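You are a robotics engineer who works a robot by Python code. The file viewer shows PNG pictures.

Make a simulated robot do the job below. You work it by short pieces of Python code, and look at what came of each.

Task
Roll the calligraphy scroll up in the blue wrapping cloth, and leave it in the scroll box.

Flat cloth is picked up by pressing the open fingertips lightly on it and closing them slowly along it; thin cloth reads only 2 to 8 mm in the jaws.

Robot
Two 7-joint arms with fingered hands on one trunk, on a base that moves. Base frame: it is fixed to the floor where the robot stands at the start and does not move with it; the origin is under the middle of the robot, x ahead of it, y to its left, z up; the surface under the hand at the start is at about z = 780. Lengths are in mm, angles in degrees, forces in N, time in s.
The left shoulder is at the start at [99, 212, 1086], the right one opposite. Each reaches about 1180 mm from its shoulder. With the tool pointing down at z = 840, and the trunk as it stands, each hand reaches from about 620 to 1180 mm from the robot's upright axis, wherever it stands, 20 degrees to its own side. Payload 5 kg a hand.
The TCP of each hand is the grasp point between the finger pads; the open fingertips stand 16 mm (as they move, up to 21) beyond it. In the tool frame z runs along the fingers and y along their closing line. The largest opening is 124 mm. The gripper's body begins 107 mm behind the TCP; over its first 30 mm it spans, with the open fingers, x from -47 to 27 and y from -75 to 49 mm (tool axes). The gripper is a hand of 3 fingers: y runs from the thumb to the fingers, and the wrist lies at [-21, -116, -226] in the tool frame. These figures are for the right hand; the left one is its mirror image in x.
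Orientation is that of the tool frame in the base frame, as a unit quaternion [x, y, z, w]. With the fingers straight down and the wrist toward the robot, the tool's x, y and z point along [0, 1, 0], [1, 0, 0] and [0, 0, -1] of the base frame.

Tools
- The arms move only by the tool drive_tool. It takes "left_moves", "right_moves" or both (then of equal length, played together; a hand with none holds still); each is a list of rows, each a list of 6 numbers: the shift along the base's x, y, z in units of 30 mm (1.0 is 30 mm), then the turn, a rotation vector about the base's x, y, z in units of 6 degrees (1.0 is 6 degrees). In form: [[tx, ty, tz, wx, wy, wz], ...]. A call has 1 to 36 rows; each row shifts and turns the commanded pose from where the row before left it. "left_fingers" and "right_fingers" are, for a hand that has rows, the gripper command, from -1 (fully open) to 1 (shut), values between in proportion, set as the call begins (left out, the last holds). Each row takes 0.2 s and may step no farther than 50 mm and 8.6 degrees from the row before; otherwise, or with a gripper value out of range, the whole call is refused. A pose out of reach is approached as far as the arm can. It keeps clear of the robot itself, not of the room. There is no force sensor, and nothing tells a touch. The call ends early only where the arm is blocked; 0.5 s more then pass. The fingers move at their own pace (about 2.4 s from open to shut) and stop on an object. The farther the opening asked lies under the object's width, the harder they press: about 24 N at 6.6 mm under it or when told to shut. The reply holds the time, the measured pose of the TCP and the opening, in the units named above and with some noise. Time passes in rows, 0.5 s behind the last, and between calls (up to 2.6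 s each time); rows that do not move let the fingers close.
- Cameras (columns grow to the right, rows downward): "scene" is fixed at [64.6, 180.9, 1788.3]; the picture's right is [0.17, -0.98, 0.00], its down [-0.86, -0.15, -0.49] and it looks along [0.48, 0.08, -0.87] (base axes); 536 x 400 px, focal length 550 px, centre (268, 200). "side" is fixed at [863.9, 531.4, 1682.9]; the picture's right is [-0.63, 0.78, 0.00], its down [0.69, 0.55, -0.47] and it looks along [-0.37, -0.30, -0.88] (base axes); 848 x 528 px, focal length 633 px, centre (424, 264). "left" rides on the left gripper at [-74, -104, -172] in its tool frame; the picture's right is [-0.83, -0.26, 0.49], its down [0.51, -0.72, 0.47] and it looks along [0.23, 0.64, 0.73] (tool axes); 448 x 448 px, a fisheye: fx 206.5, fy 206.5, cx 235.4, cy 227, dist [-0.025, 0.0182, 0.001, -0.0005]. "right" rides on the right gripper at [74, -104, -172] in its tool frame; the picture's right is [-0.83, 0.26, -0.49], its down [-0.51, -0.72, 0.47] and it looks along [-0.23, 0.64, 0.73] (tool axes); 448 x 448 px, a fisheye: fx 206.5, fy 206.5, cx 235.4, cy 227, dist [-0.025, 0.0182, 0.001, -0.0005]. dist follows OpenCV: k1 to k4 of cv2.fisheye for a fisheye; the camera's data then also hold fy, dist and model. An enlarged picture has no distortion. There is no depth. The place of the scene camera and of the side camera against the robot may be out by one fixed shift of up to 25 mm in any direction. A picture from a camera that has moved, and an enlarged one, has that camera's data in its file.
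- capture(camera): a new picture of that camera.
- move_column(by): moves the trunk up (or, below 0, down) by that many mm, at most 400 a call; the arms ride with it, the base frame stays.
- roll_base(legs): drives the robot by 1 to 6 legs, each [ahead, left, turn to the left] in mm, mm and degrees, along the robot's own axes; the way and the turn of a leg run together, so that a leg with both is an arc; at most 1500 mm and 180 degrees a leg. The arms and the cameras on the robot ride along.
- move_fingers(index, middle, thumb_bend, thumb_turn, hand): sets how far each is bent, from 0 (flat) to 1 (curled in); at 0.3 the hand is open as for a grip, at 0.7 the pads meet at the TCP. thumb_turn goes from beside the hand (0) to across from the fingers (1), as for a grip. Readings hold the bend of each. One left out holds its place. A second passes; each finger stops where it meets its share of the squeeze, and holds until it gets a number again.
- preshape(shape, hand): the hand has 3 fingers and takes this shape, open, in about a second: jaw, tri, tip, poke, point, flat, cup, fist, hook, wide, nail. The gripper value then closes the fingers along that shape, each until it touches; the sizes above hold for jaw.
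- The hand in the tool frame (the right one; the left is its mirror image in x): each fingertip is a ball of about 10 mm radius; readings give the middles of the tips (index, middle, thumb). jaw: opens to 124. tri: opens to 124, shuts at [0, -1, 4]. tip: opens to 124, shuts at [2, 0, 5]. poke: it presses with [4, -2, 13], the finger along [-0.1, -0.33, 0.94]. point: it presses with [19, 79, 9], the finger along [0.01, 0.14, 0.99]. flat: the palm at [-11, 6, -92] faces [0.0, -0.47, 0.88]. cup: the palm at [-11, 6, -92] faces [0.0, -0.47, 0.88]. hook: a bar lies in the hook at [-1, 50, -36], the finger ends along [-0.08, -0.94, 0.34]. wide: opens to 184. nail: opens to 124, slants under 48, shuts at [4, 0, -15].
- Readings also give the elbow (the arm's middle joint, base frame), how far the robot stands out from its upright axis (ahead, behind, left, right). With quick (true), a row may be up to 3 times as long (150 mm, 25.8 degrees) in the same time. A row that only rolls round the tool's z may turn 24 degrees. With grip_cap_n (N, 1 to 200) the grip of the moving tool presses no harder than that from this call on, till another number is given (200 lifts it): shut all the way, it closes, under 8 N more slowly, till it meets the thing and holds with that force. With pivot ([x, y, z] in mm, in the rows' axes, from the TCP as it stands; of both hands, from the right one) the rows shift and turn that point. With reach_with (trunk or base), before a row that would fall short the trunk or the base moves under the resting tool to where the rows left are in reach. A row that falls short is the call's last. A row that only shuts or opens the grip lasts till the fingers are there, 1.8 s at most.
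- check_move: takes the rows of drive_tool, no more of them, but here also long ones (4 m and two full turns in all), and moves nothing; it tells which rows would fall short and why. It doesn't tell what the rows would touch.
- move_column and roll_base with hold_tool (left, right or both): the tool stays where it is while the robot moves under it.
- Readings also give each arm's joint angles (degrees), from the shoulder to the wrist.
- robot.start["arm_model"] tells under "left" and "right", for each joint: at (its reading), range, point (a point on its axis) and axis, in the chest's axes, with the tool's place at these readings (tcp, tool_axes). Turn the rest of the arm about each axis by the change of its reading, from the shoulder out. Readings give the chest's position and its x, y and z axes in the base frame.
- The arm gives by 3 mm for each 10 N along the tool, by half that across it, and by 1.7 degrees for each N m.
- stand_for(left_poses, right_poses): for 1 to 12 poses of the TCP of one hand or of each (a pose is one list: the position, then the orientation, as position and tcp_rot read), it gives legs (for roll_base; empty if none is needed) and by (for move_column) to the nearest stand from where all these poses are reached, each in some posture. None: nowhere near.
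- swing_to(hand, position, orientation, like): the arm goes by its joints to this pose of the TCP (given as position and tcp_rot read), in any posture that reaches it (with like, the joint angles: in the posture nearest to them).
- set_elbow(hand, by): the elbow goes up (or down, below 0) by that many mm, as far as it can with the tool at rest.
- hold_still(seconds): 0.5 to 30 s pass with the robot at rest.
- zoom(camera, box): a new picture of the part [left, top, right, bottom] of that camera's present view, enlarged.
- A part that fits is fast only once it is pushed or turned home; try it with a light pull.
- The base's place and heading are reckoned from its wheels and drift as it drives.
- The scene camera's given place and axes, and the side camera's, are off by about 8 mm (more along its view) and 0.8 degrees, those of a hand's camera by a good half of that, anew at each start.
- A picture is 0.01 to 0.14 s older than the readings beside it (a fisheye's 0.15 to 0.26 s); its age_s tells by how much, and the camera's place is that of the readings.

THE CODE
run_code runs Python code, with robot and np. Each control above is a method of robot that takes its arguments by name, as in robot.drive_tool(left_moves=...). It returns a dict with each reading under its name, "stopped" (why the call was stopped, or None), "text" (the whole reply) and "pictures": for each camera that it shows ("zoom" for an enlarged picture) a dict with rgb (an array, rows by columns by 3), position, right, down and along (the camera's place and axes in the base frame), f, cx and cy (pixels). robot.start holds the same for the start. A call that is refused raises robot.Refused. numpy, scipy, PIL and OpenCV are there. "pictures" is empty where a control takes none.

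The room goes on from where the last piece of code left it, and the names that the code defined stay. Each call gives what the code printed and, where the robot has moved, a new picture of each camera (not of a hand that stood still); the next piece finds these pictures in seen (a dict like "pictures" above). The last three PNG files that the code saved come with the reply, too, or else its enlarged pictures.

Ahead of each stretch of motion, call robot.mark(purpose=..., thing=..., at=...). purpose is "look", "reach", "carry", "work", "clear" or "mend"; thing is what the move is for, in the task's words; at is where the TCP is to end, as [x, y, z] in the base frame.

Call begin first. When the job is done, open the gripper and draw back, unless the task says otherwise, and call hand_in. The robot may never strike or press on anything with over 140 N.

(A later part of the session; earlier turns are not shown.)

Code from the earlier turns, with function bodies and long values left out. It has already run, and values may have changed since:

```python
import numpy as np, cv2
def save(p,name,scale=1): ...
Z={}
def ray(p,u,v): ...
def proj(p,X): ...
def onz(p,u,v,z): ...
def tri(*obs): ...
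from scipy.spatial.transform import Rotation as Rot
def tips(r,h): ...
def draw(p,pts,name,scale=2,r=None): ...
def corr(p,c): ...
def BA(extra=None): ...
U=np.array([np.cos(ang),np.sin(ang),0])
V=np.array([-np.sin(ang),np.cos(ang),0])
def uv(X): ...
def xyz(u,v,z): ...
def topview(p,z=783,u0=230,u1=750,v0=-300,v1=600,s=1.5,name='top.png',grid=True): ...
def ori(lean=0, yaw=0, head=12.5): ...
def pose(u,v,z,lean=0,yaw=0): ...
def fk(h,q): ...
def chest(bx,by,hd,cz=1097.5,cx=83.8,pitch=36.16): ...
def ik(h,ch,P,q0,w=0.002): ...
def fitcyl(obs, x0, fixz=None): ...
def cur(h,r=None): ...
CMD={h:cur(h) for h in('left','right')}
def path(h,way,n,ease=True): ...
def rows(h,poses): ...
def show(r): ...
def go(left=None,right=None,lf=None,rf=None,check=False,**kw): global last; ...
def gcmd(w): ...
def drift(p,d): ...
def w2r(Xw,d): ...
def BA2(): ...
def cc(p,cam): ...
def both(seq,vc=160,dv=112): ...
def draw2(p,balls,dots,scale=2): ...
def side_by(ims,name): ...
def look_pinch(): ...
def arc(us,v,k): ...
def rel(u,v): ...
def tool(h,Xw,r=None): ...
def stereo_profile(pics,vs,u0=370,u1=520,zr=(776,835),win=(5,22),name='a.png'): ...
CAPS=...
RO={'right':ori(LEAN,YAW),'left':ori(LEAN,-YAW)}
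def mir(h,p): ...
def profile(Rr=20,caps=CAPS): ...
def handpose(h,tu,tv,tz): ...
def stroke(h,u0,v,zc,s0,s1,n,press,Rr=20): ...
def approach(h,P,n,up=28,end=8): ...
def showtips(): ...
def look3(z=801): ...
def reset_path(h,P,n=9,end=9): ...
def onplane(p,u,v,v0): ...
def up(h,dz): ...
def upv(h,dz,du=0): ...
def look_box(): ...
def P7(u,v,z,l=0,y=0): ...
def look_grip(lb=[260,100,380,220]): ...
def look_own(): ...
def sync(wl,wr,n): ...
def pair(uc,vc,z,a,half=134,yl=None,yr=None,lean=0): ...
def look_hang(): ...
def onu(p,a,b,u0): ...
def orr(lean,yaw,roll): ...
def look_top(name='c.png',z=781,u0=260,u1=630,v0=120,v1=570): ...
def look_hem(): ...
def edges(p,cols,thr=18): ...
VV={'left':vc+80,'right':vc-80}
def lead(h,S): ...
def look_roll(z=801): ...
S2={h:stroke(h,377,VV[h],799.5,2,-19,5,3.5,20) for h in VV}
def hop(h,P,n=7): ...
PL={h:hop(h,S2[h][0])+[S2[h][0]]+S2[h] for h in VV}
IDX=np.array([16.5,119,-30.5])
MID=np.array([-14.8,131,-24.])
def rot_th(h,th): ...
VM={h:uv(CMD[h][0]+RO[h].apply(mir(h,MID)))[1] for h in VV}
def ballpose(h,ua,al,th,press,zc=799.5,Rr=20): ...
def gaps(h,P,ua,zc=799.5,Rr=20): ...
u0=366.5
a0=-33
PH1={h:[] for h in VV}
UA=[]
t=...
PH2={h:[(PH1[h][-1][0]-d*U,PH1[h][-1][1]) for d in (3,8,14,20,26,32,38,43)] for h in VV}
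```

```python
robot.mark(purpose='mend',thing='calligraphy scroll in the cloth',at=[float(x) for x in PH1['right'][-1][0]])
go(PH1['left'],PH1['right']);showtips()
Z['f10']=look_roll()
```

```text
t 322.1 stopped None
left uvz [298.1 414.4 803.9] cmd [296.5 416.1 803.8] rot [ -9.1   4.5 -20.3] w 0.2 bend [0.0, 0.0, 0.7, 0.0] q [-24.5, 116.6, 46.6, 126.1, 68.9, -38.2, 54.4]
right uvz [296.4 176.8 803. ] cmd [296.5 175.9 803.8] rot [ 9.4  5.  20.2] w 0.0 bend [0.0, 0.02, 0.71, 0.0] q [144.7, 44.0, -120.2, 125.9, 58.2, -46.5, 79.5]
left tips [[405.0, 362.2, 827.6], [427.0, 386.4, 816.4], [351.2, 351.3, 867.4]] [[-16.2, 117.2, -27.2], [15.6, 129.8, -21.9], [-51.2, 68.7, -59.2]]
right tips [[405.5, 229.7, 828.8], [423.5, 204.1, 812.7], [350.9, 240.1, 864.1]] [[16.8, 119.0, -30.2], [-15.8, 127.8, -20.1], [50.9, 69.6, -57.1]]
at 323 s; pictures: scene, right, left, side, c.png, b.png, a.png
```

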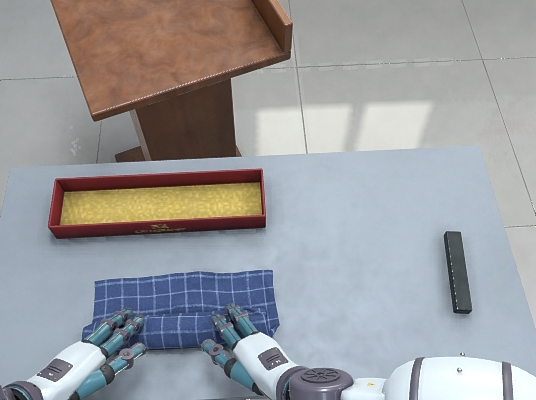

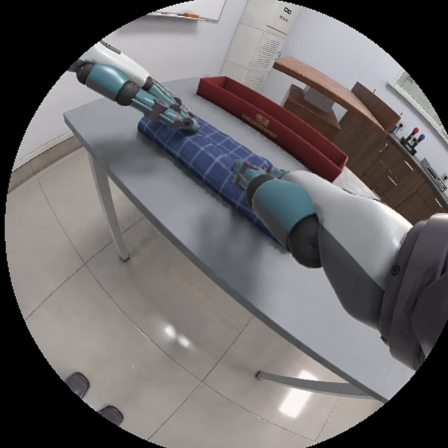

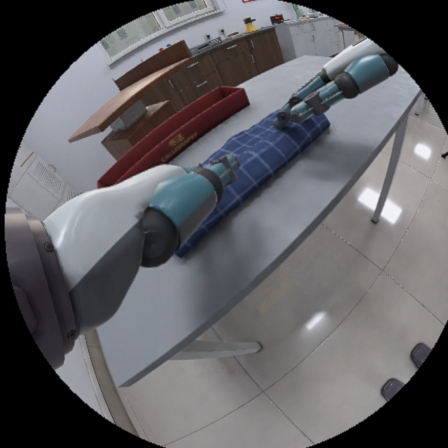

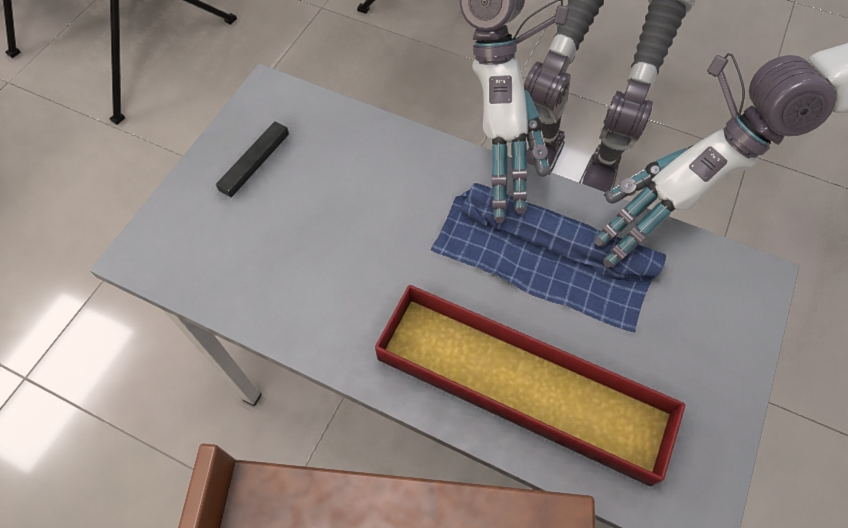

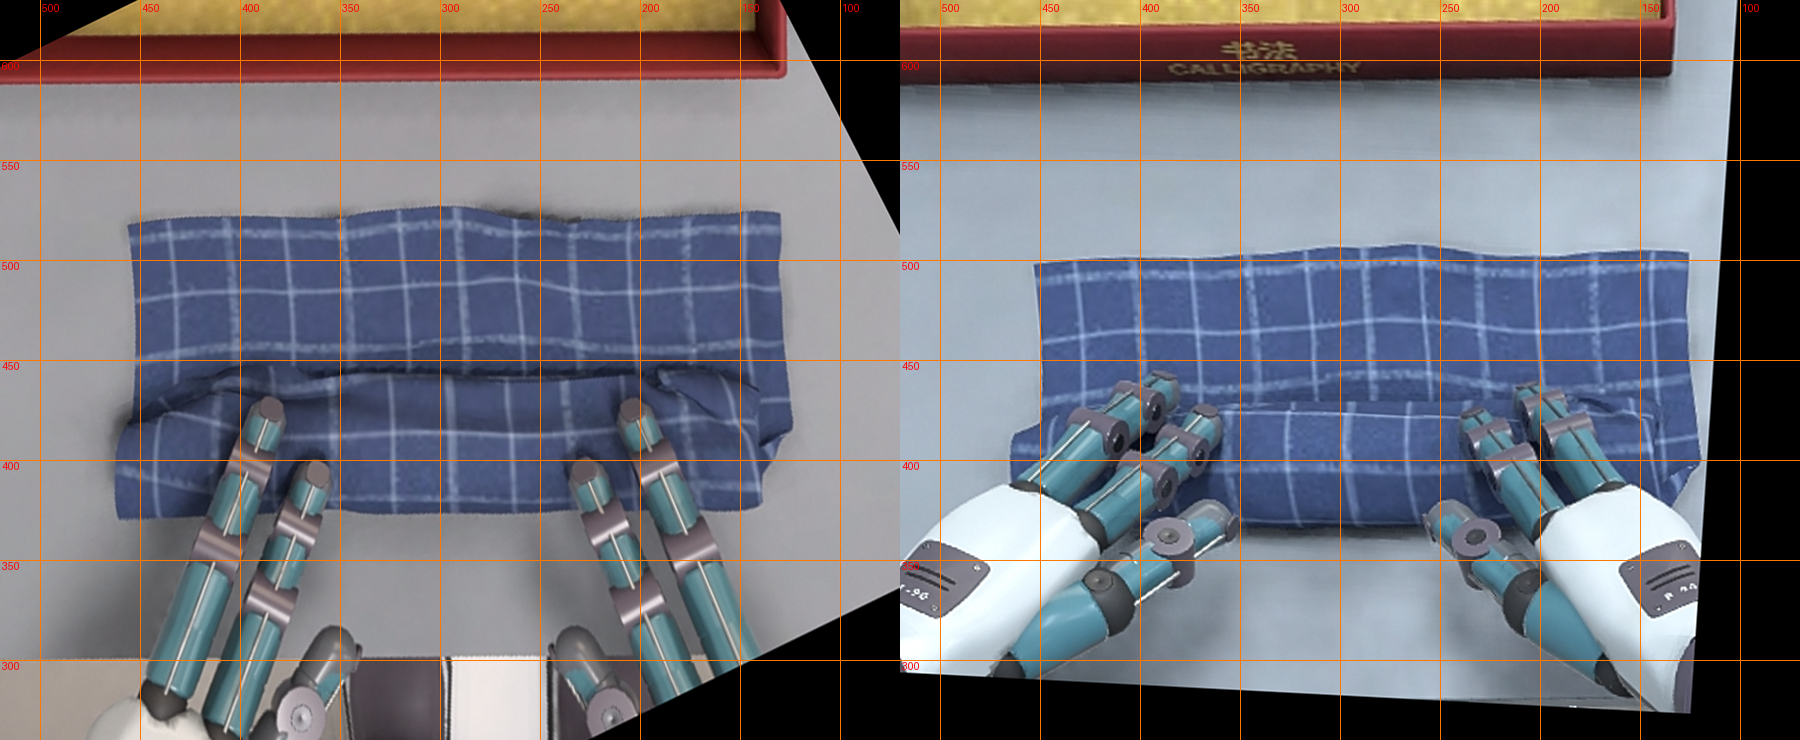

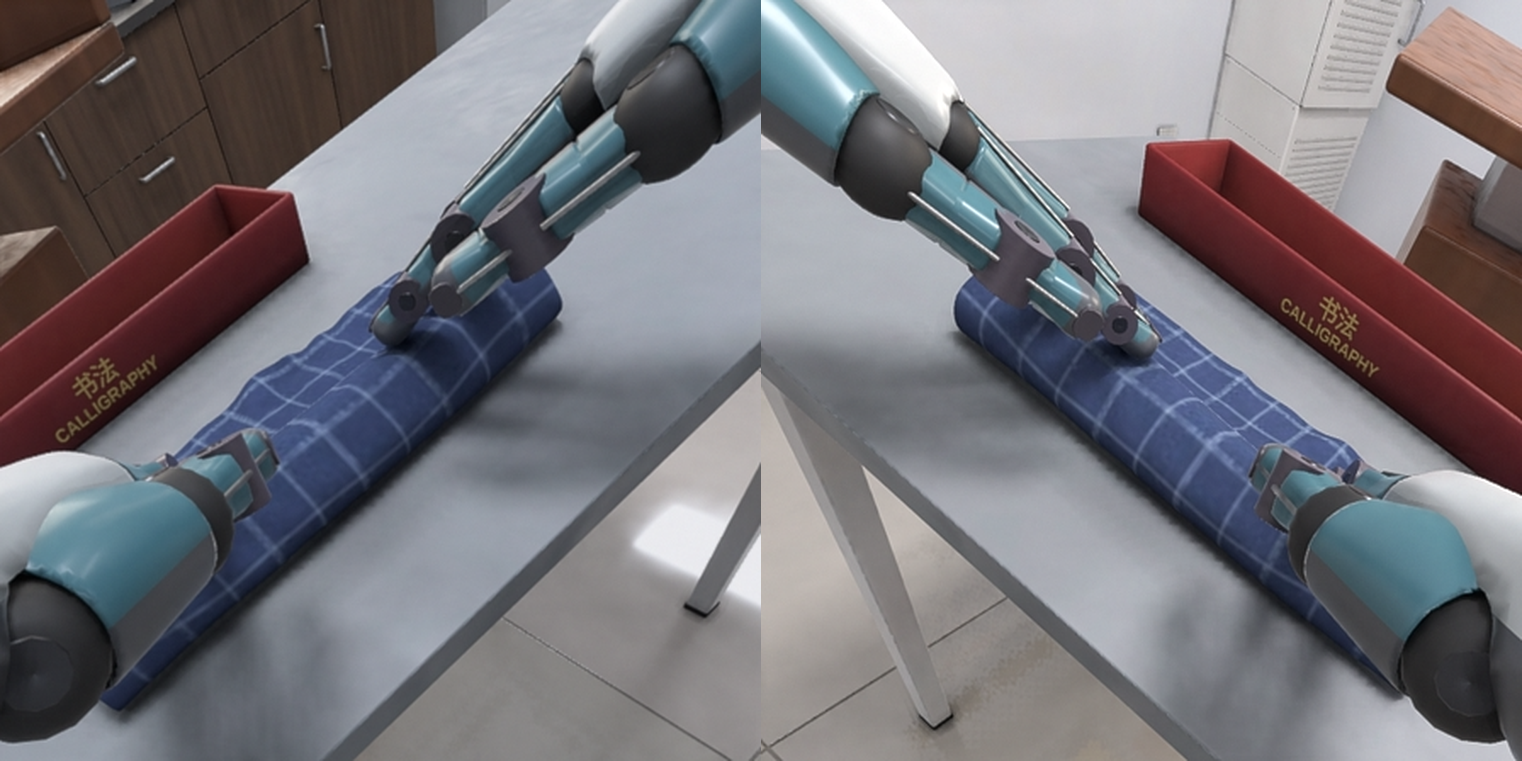

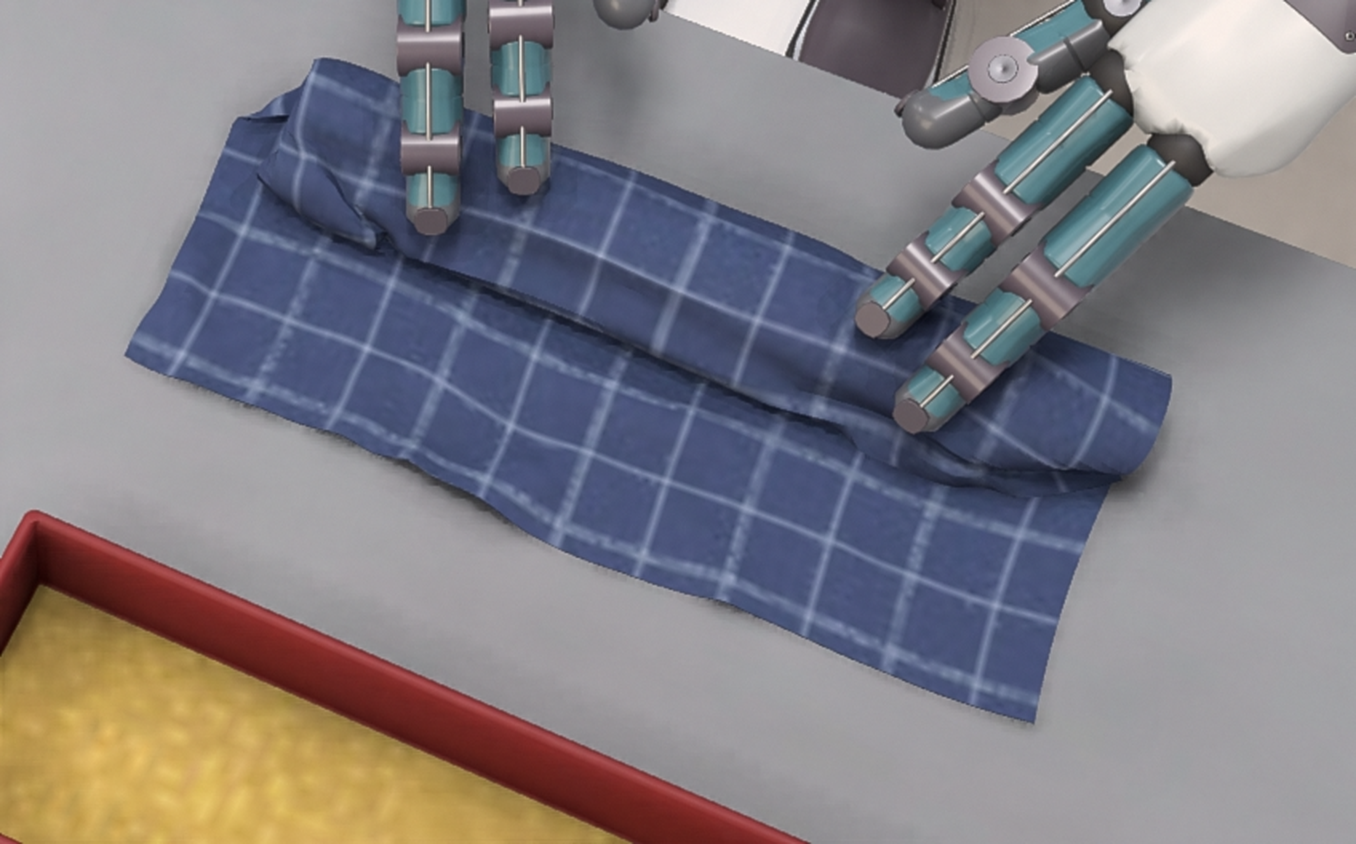

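```python
PH2={h:[(PH1[h][-1][0]-d*U,PH1[h][-1][1]) for d in (3,8,13,17)] for h in VV}
ub=405.2-17;PH3={h:[] for h in VV}
for t in np.linspace(0,1,7)[1:]:
    al=50-48*t;th=27*(1-t);ua=ub-4*t+10*np.radians(al-50-(th-27))+20*np.radians(al-50);pr=np.interp(t,[0,1],[2,2.5])
    for h in VV: PH3[h].append(ballpose(h,ua,al,th,pr))
print('end axis',ua,uv(PH3['right'][-1][0]))
PL={h:PH2[h]+PH3[h] for h in VV}
t=robot.check_move(left_moves=rows('left',PL['left']),right_moves=rows('right',PL['right']))['text'];print(t)
if t.startswith('every row'):
    robot.mark(purpose='mend',thing='calligraphy scroll in the cloth',at=[float(x) for x in PL['right'][-1][0]])
    go(PL['left'],PL['right']);showtips()
    Z['f11']=look_roll()
```

```text
end axis 363.77964775166635 [254.9 175.9 755.7]
every row is in reach
left fingertips at the last pose, as now bent (base frame): [[255.0, 427.0, 831.0], [272.0, 456.0, 827.0], [192.0, 402.0, 835.0]]
right fingertips at the last pose, as now bent (base frame): [[284.0, 297.0, 828.0], [313.0, 279.0, 826.0], [217.0, 293.0, 835.0]]
t 325.3 stopped None
left uvz [254.9 414.6 754.8] cmd [254.9 416.1 755.7] rot [ -4.2 -22.4 -21.6] w 0.2 bend [0.0, 0.0, 0.7, 0.0] q [-45.2, 105.1, 51.9, 140.4, 0.8, -43.4, 87.8]
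right uvz [255.6 176.7 756.1] cmd [254.9 175.9 755.7] rot [  4.3 -21.7  21.7] w 0.0 bend [0.0, 0.0, 0.71, 0.0] q [128.8, 46.7, -120.8, 140.1, 4.5, -67.4, 99.9]
left tips [[340.3, 362.5, 832.5], [363.6, 386.5, 828.6], [273.4, 351.7, 835.8]] [[-16.2, 121.0, -33.7], [14.7, 131.2, -25.2], [-51.2, 68.7, -59.2]]
right tips [[341.2, 229.3, 828.6], [366.3, 205.6, 828.0], [276.6, 239.9, 835.2]] [[16.8, 119.0, -30.2], [-14.6, 132.1, -24.3], [50.9, 69.6, -57.1]]
at 325 s; pictures: scene, right, left, side, c.png, b.png, a.png
```

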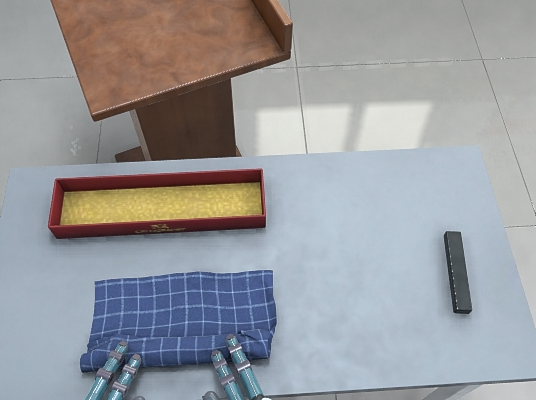

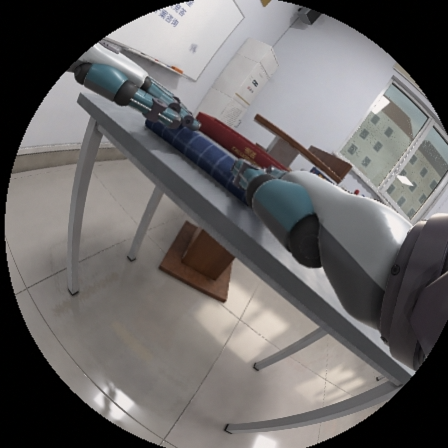

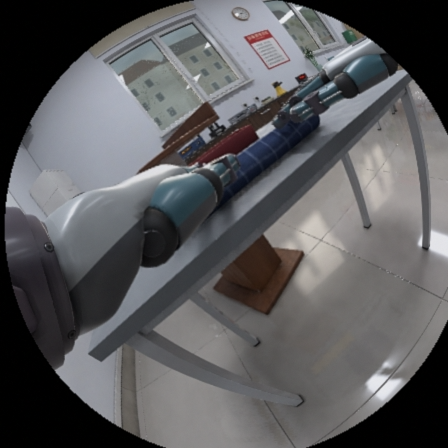

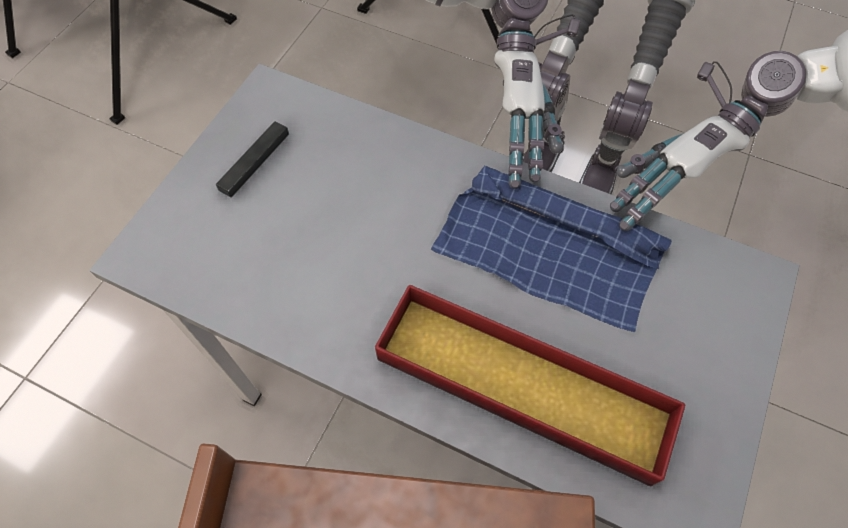

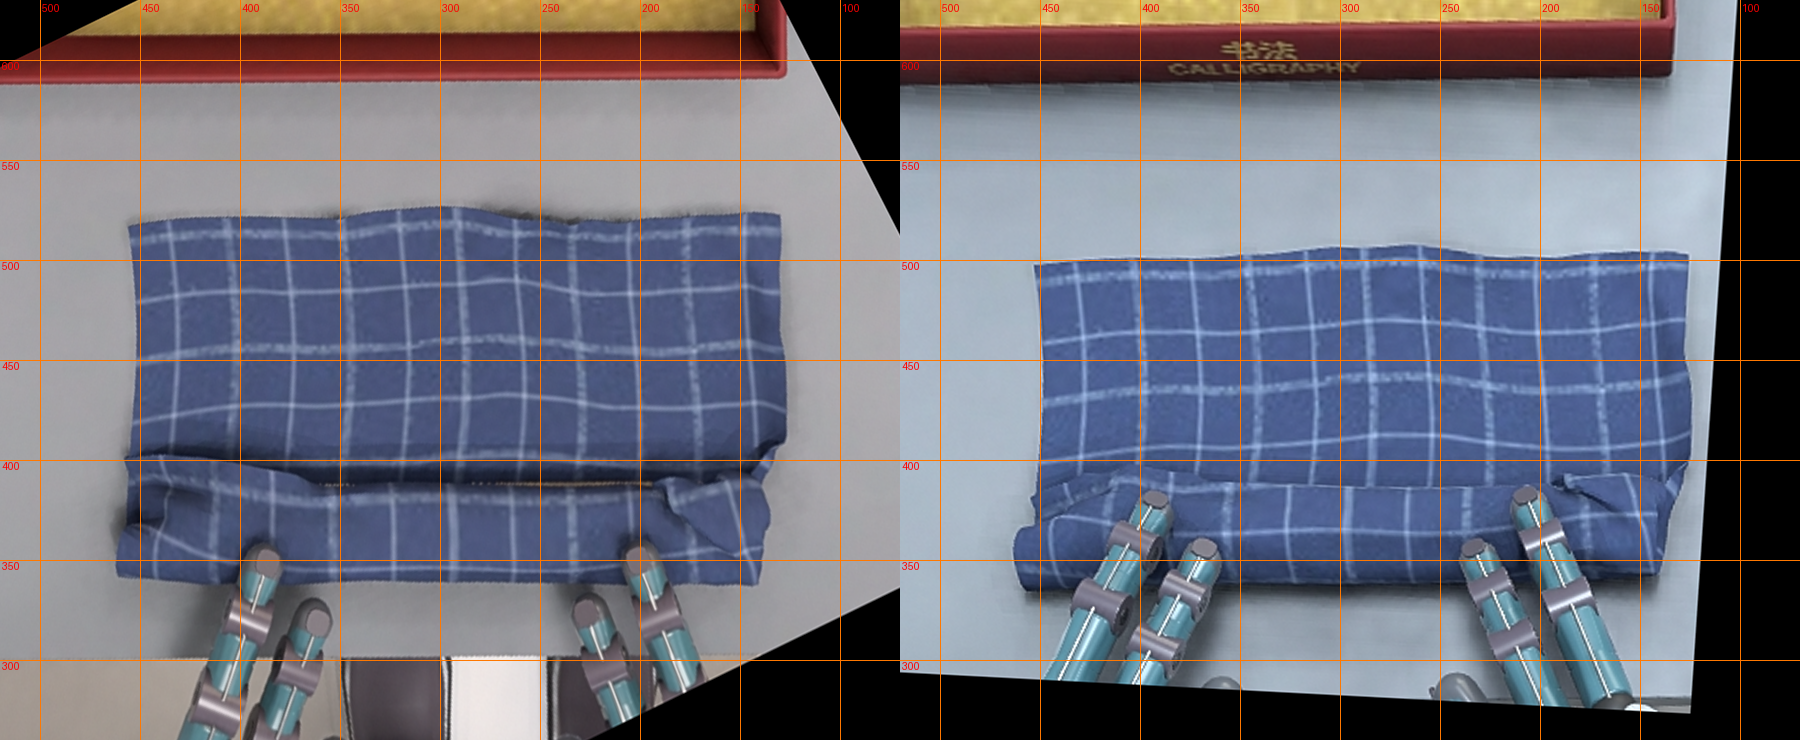

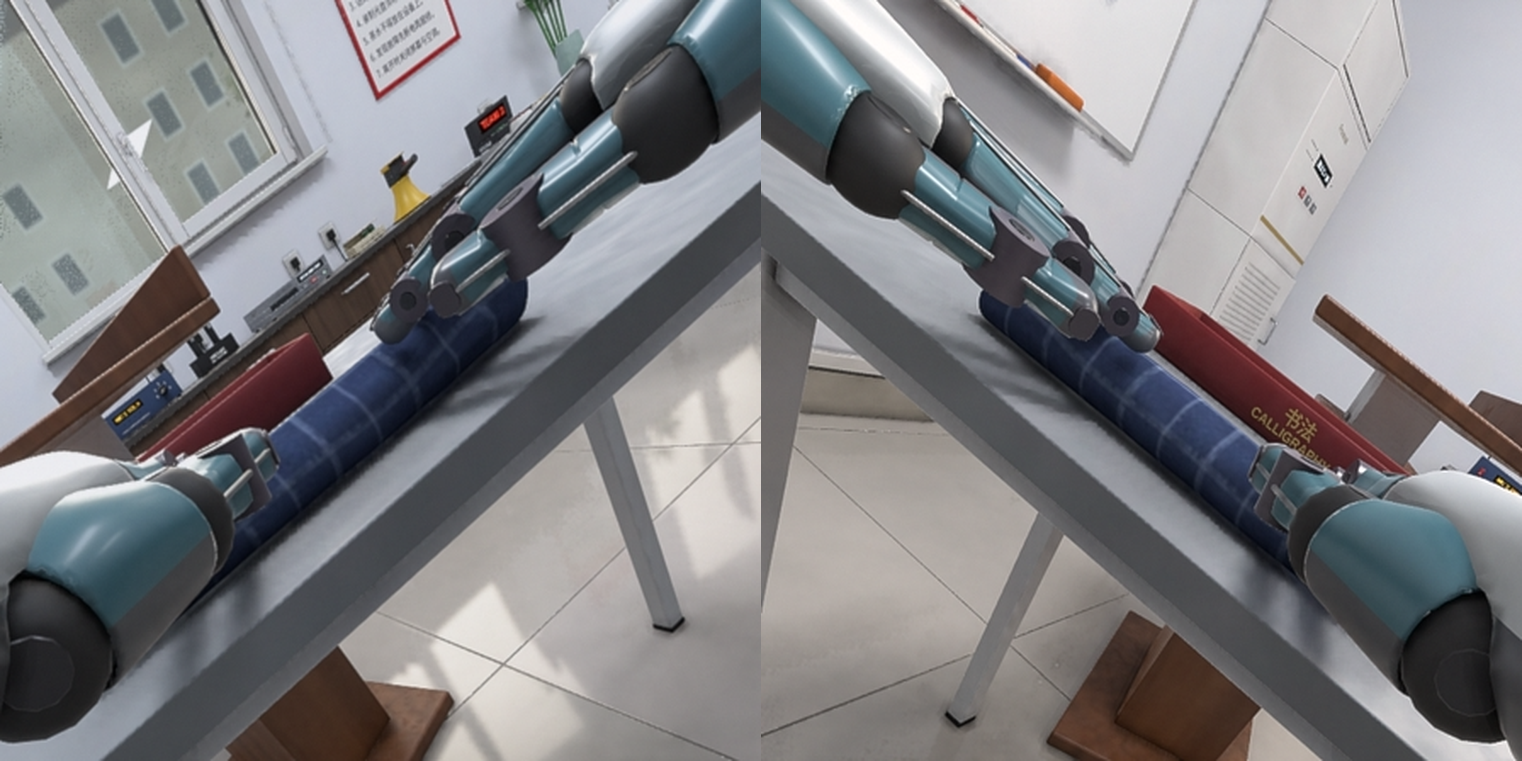

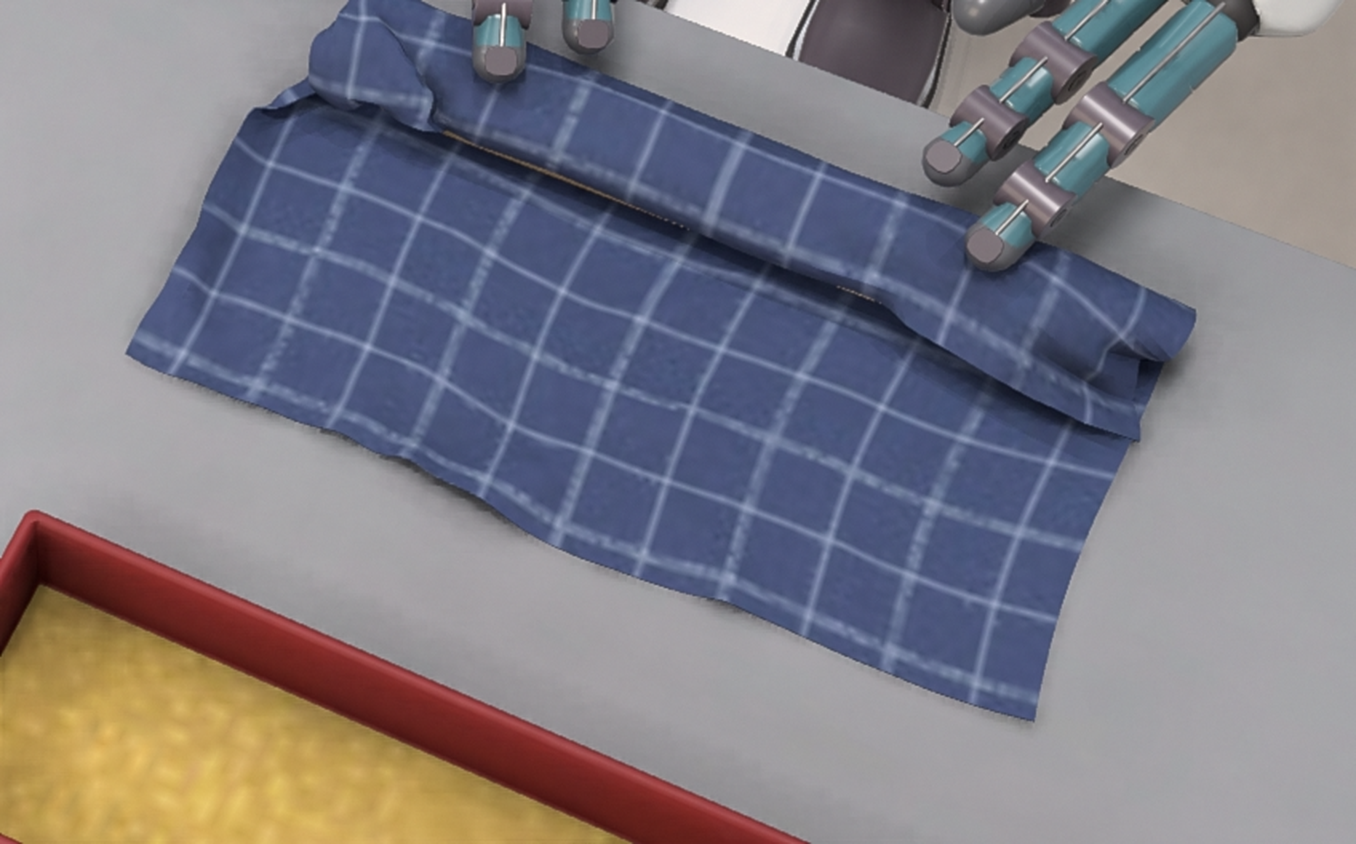

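```python
ST={h:stroke(h,364,VV[h],799.5,-11,48,13,3.5,20) for h in VV}
for h in VV: print(uv(CMD[h][0]),uv(ST[h][0][0]),uv(ST[h][1][0]))
t=robot.check_move(left_moves=rows('left',ST['left'][1:]),right_moves=rows('right',ST['right'][1:]))['text'];print(t)
if t.startswith('every row'):
    robot.mark(purpose='work',thing='calligraphy scroll in the cloth',at=[float(x) for x in ST['right'][-1][0]])
    go(ST['left'][1:],ST['right'][1:]);showtips()
    Z['f12']=look_roll()
```

```text
[254.9 416.1 755.7] [255.5 416.1 754.6] [264.6 416.1 754.1]
[254.9 175.9 755.7] [255.5 175.9 754.6] [264.6 175.9 754.1]
every row is in reach
left fingertips at the last pose, as now bent (base frame): [[365.0, 452.0, 814.0], [383.0, 480.0, 810.0], [302.0, 427.0, 817.0]]
right fingertips at the last pose, as now bent (base frame): [[394.0, 322.0, 810.0], [424.0, 304.0, 809.0], [328.0, 318.0, 818.0]]
t 328.4 stopped None
left uvz [369.1 414.5 738.1] cmd [368.  416.1 738.5] rot [ -4.5 -22.4 -22.1] w 119.0 bend [0.01, 0.0, 0.7, 0.0] q [-47.4, 115.1, 55.7, 124.6, 3.7, -35.6, 90.7]
right uvz [369.  176.1 739.9] cmd [368.  175.9 738.5] rot [  4.5 -21.9  21.8] w 118.9 bend [0.0, 0.0, 0.71, 0.0] q [129.3, 43.7, -119.8, 124.4, 7.4, -53.9, 98.6]
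left tips [[453.4, 362.8, 811.4], [477.8, 386.1, 811.1], [387.4, 350.5, 817.9]] [[-15.9, 118.4, -29.9], [14.9, 130.9, -24.4], [-52.4, 68.9, -57.6]]
right tips [[454.2, 228.3, 813.4], [478.3, 205.1, 811.8], [389.6, 239.2, 819.2]] [[16.4, 119.1, -30.8], [-14.2, 131.0, -24.3], [50.9, 69.6, -57.1]]
at 328 s; pictures: scene, right, left, side, c.png, b.png, a.png
```

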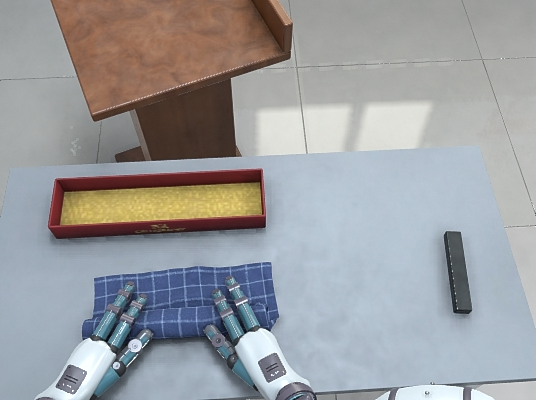

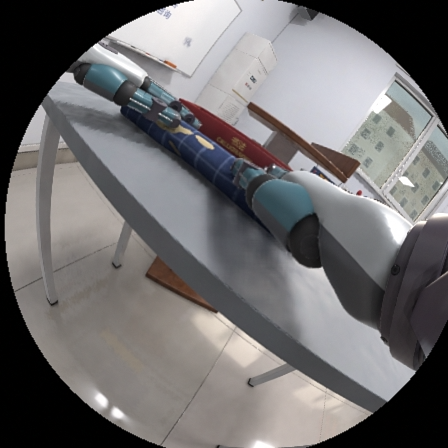

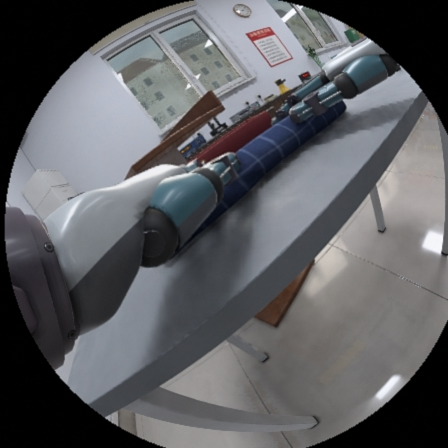

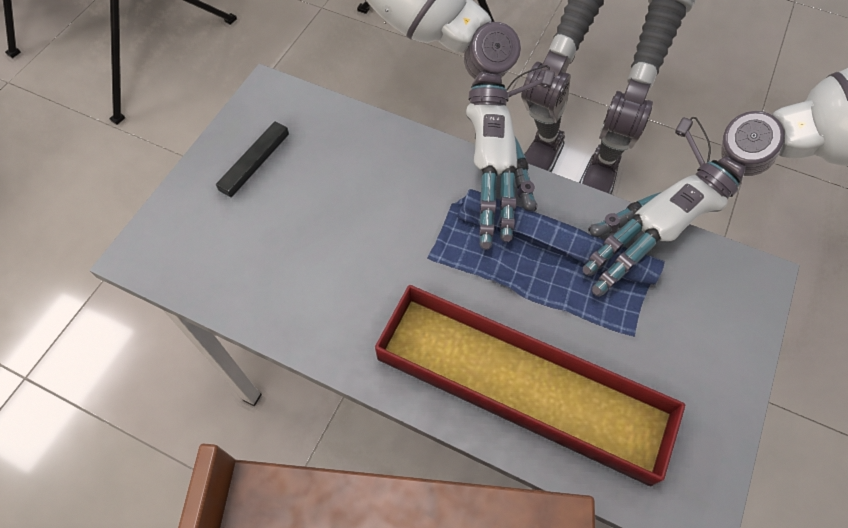

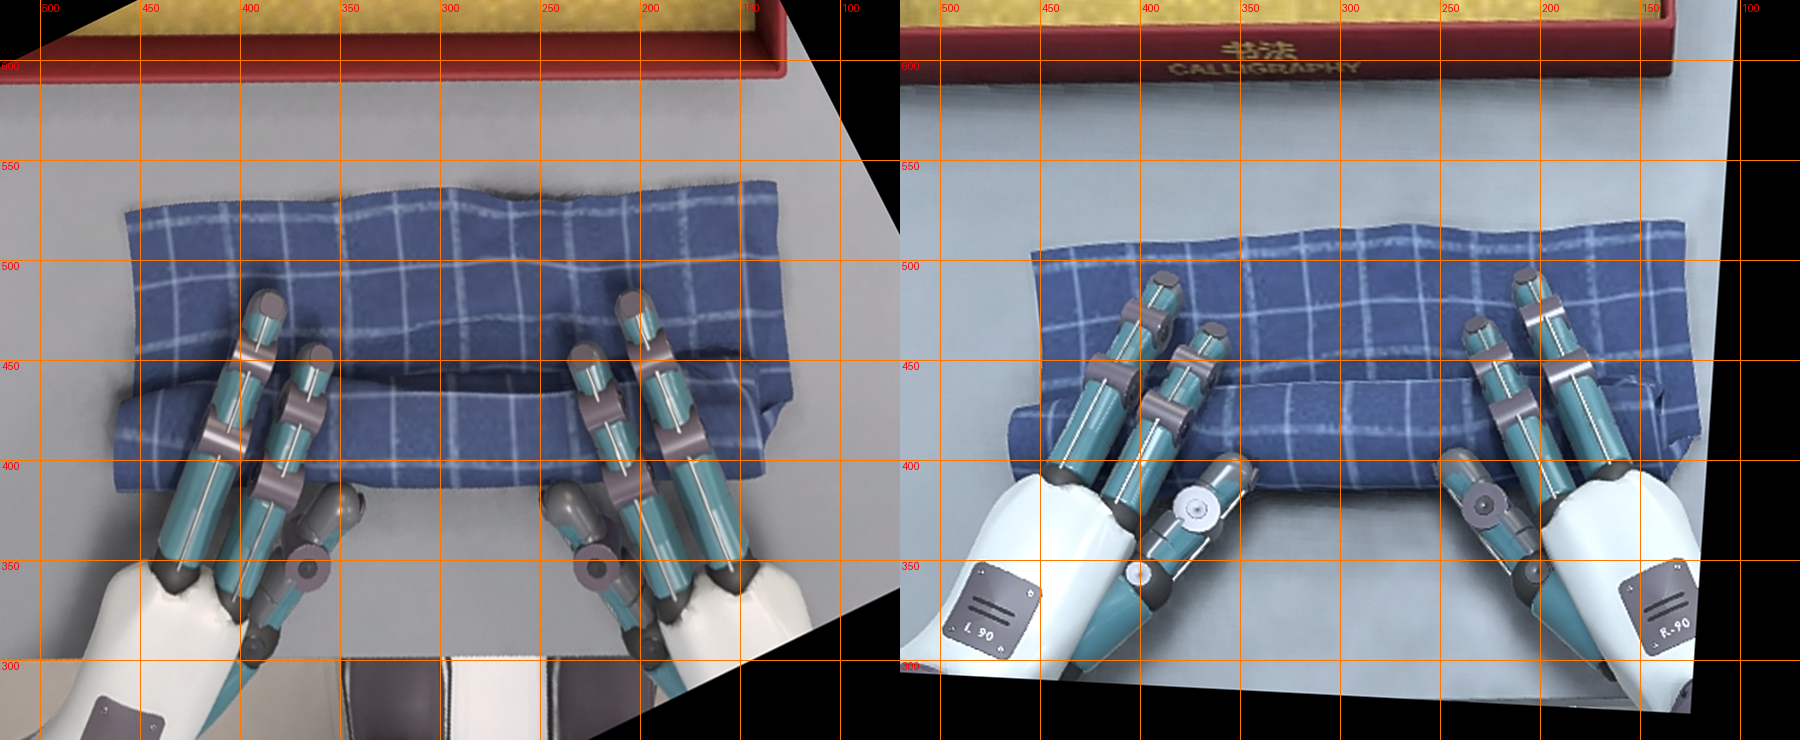

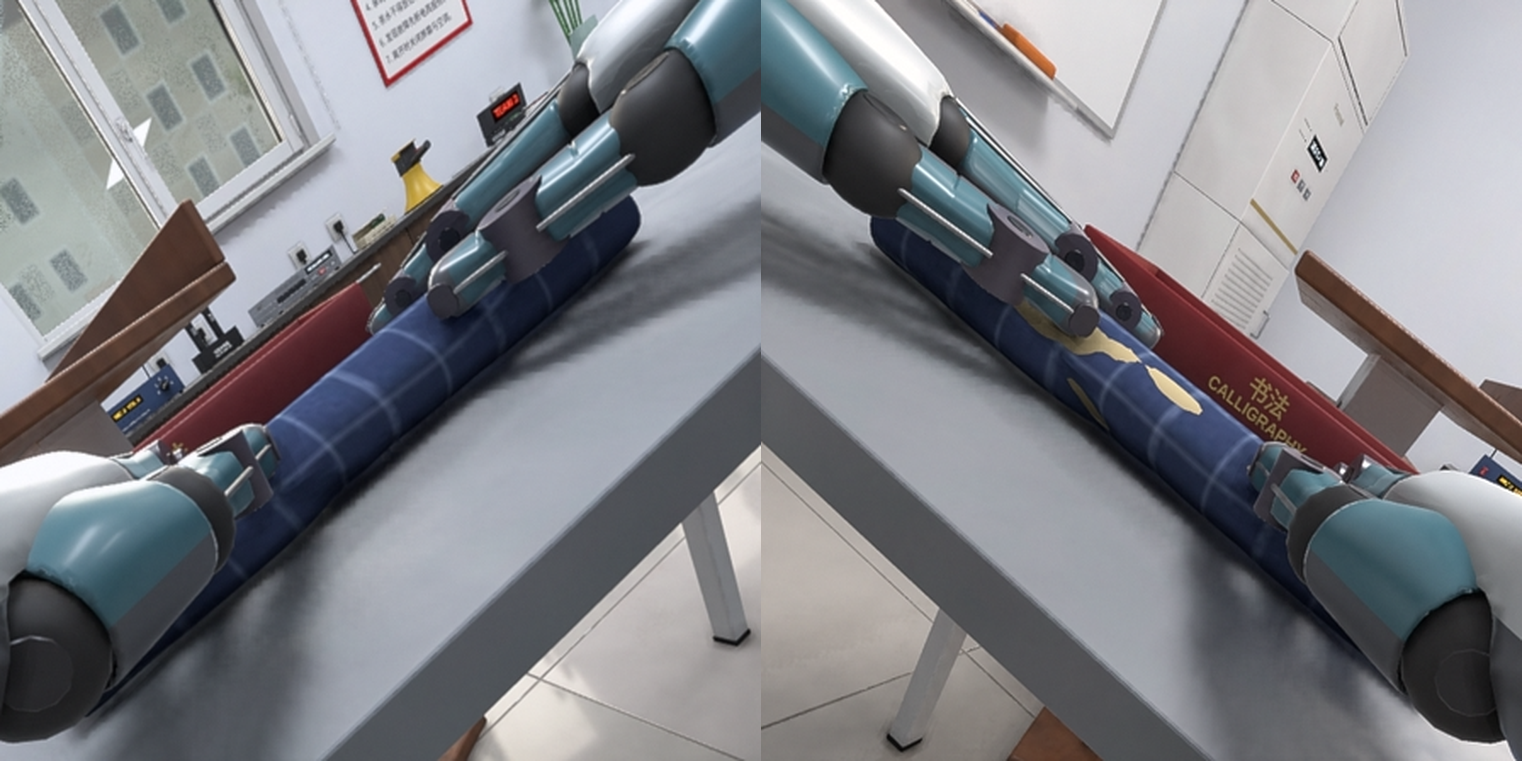

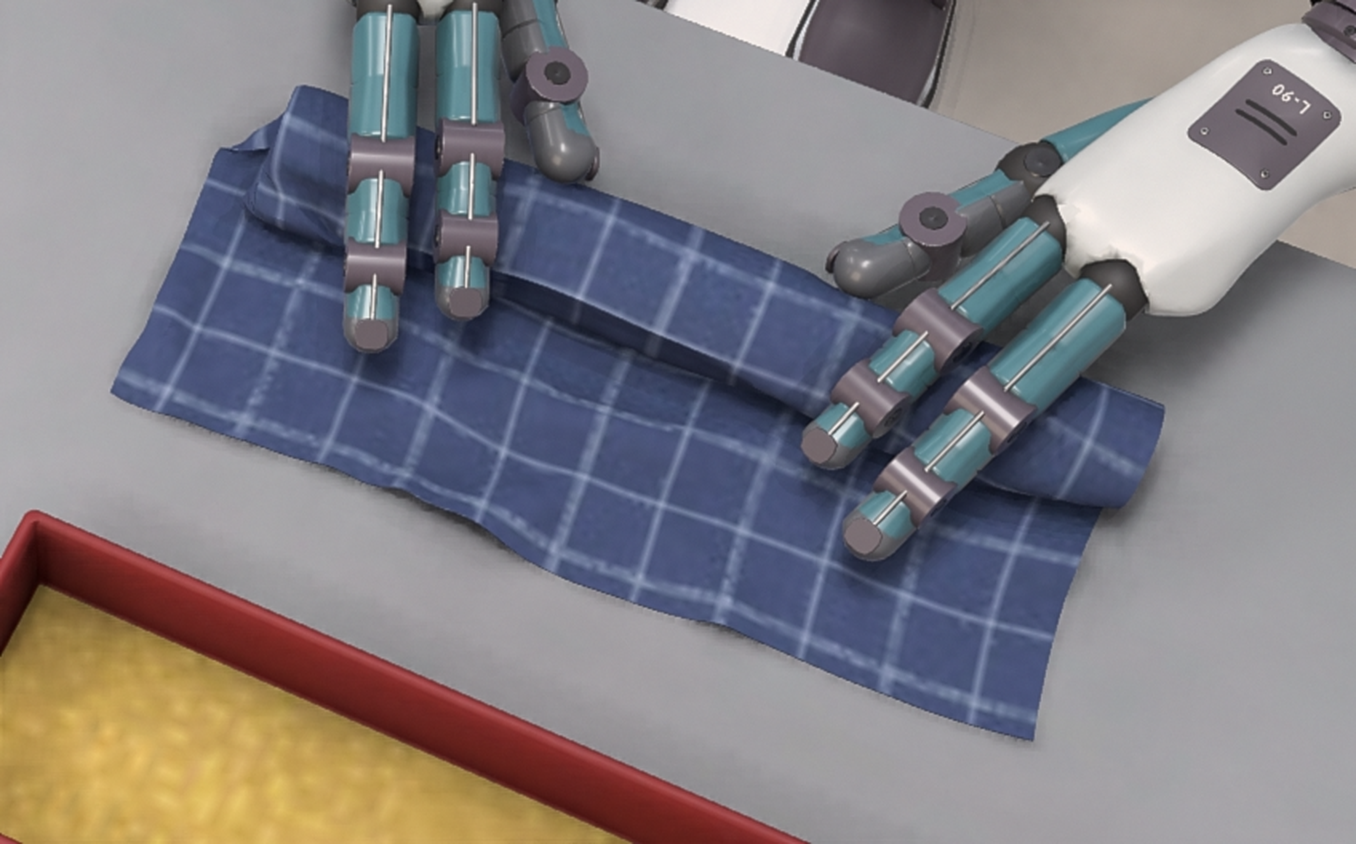

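```python
c=robot.zoom(camera='right',box=[140,100,240,200])['pictures']['zoom'];d=robot.zoom(camera='left',box=[200,110,320,230])['pictures']['zoom']
side_by([draw2(d,[],[],1.8),draw2(c,[],[],1.8)],'b.png')
f=robot.zoom(camera='scene',box=[70,260,290,370])['pictures']['zoom'];save(f,'c.png',2.5)
e=robot.zoom(camera='side',box=[450,180,620,290])['pictures']['zoom'];save(e,'a.png',1.6)
```

```text
at 328 s; pictures: b.png, c.png, a.png
```

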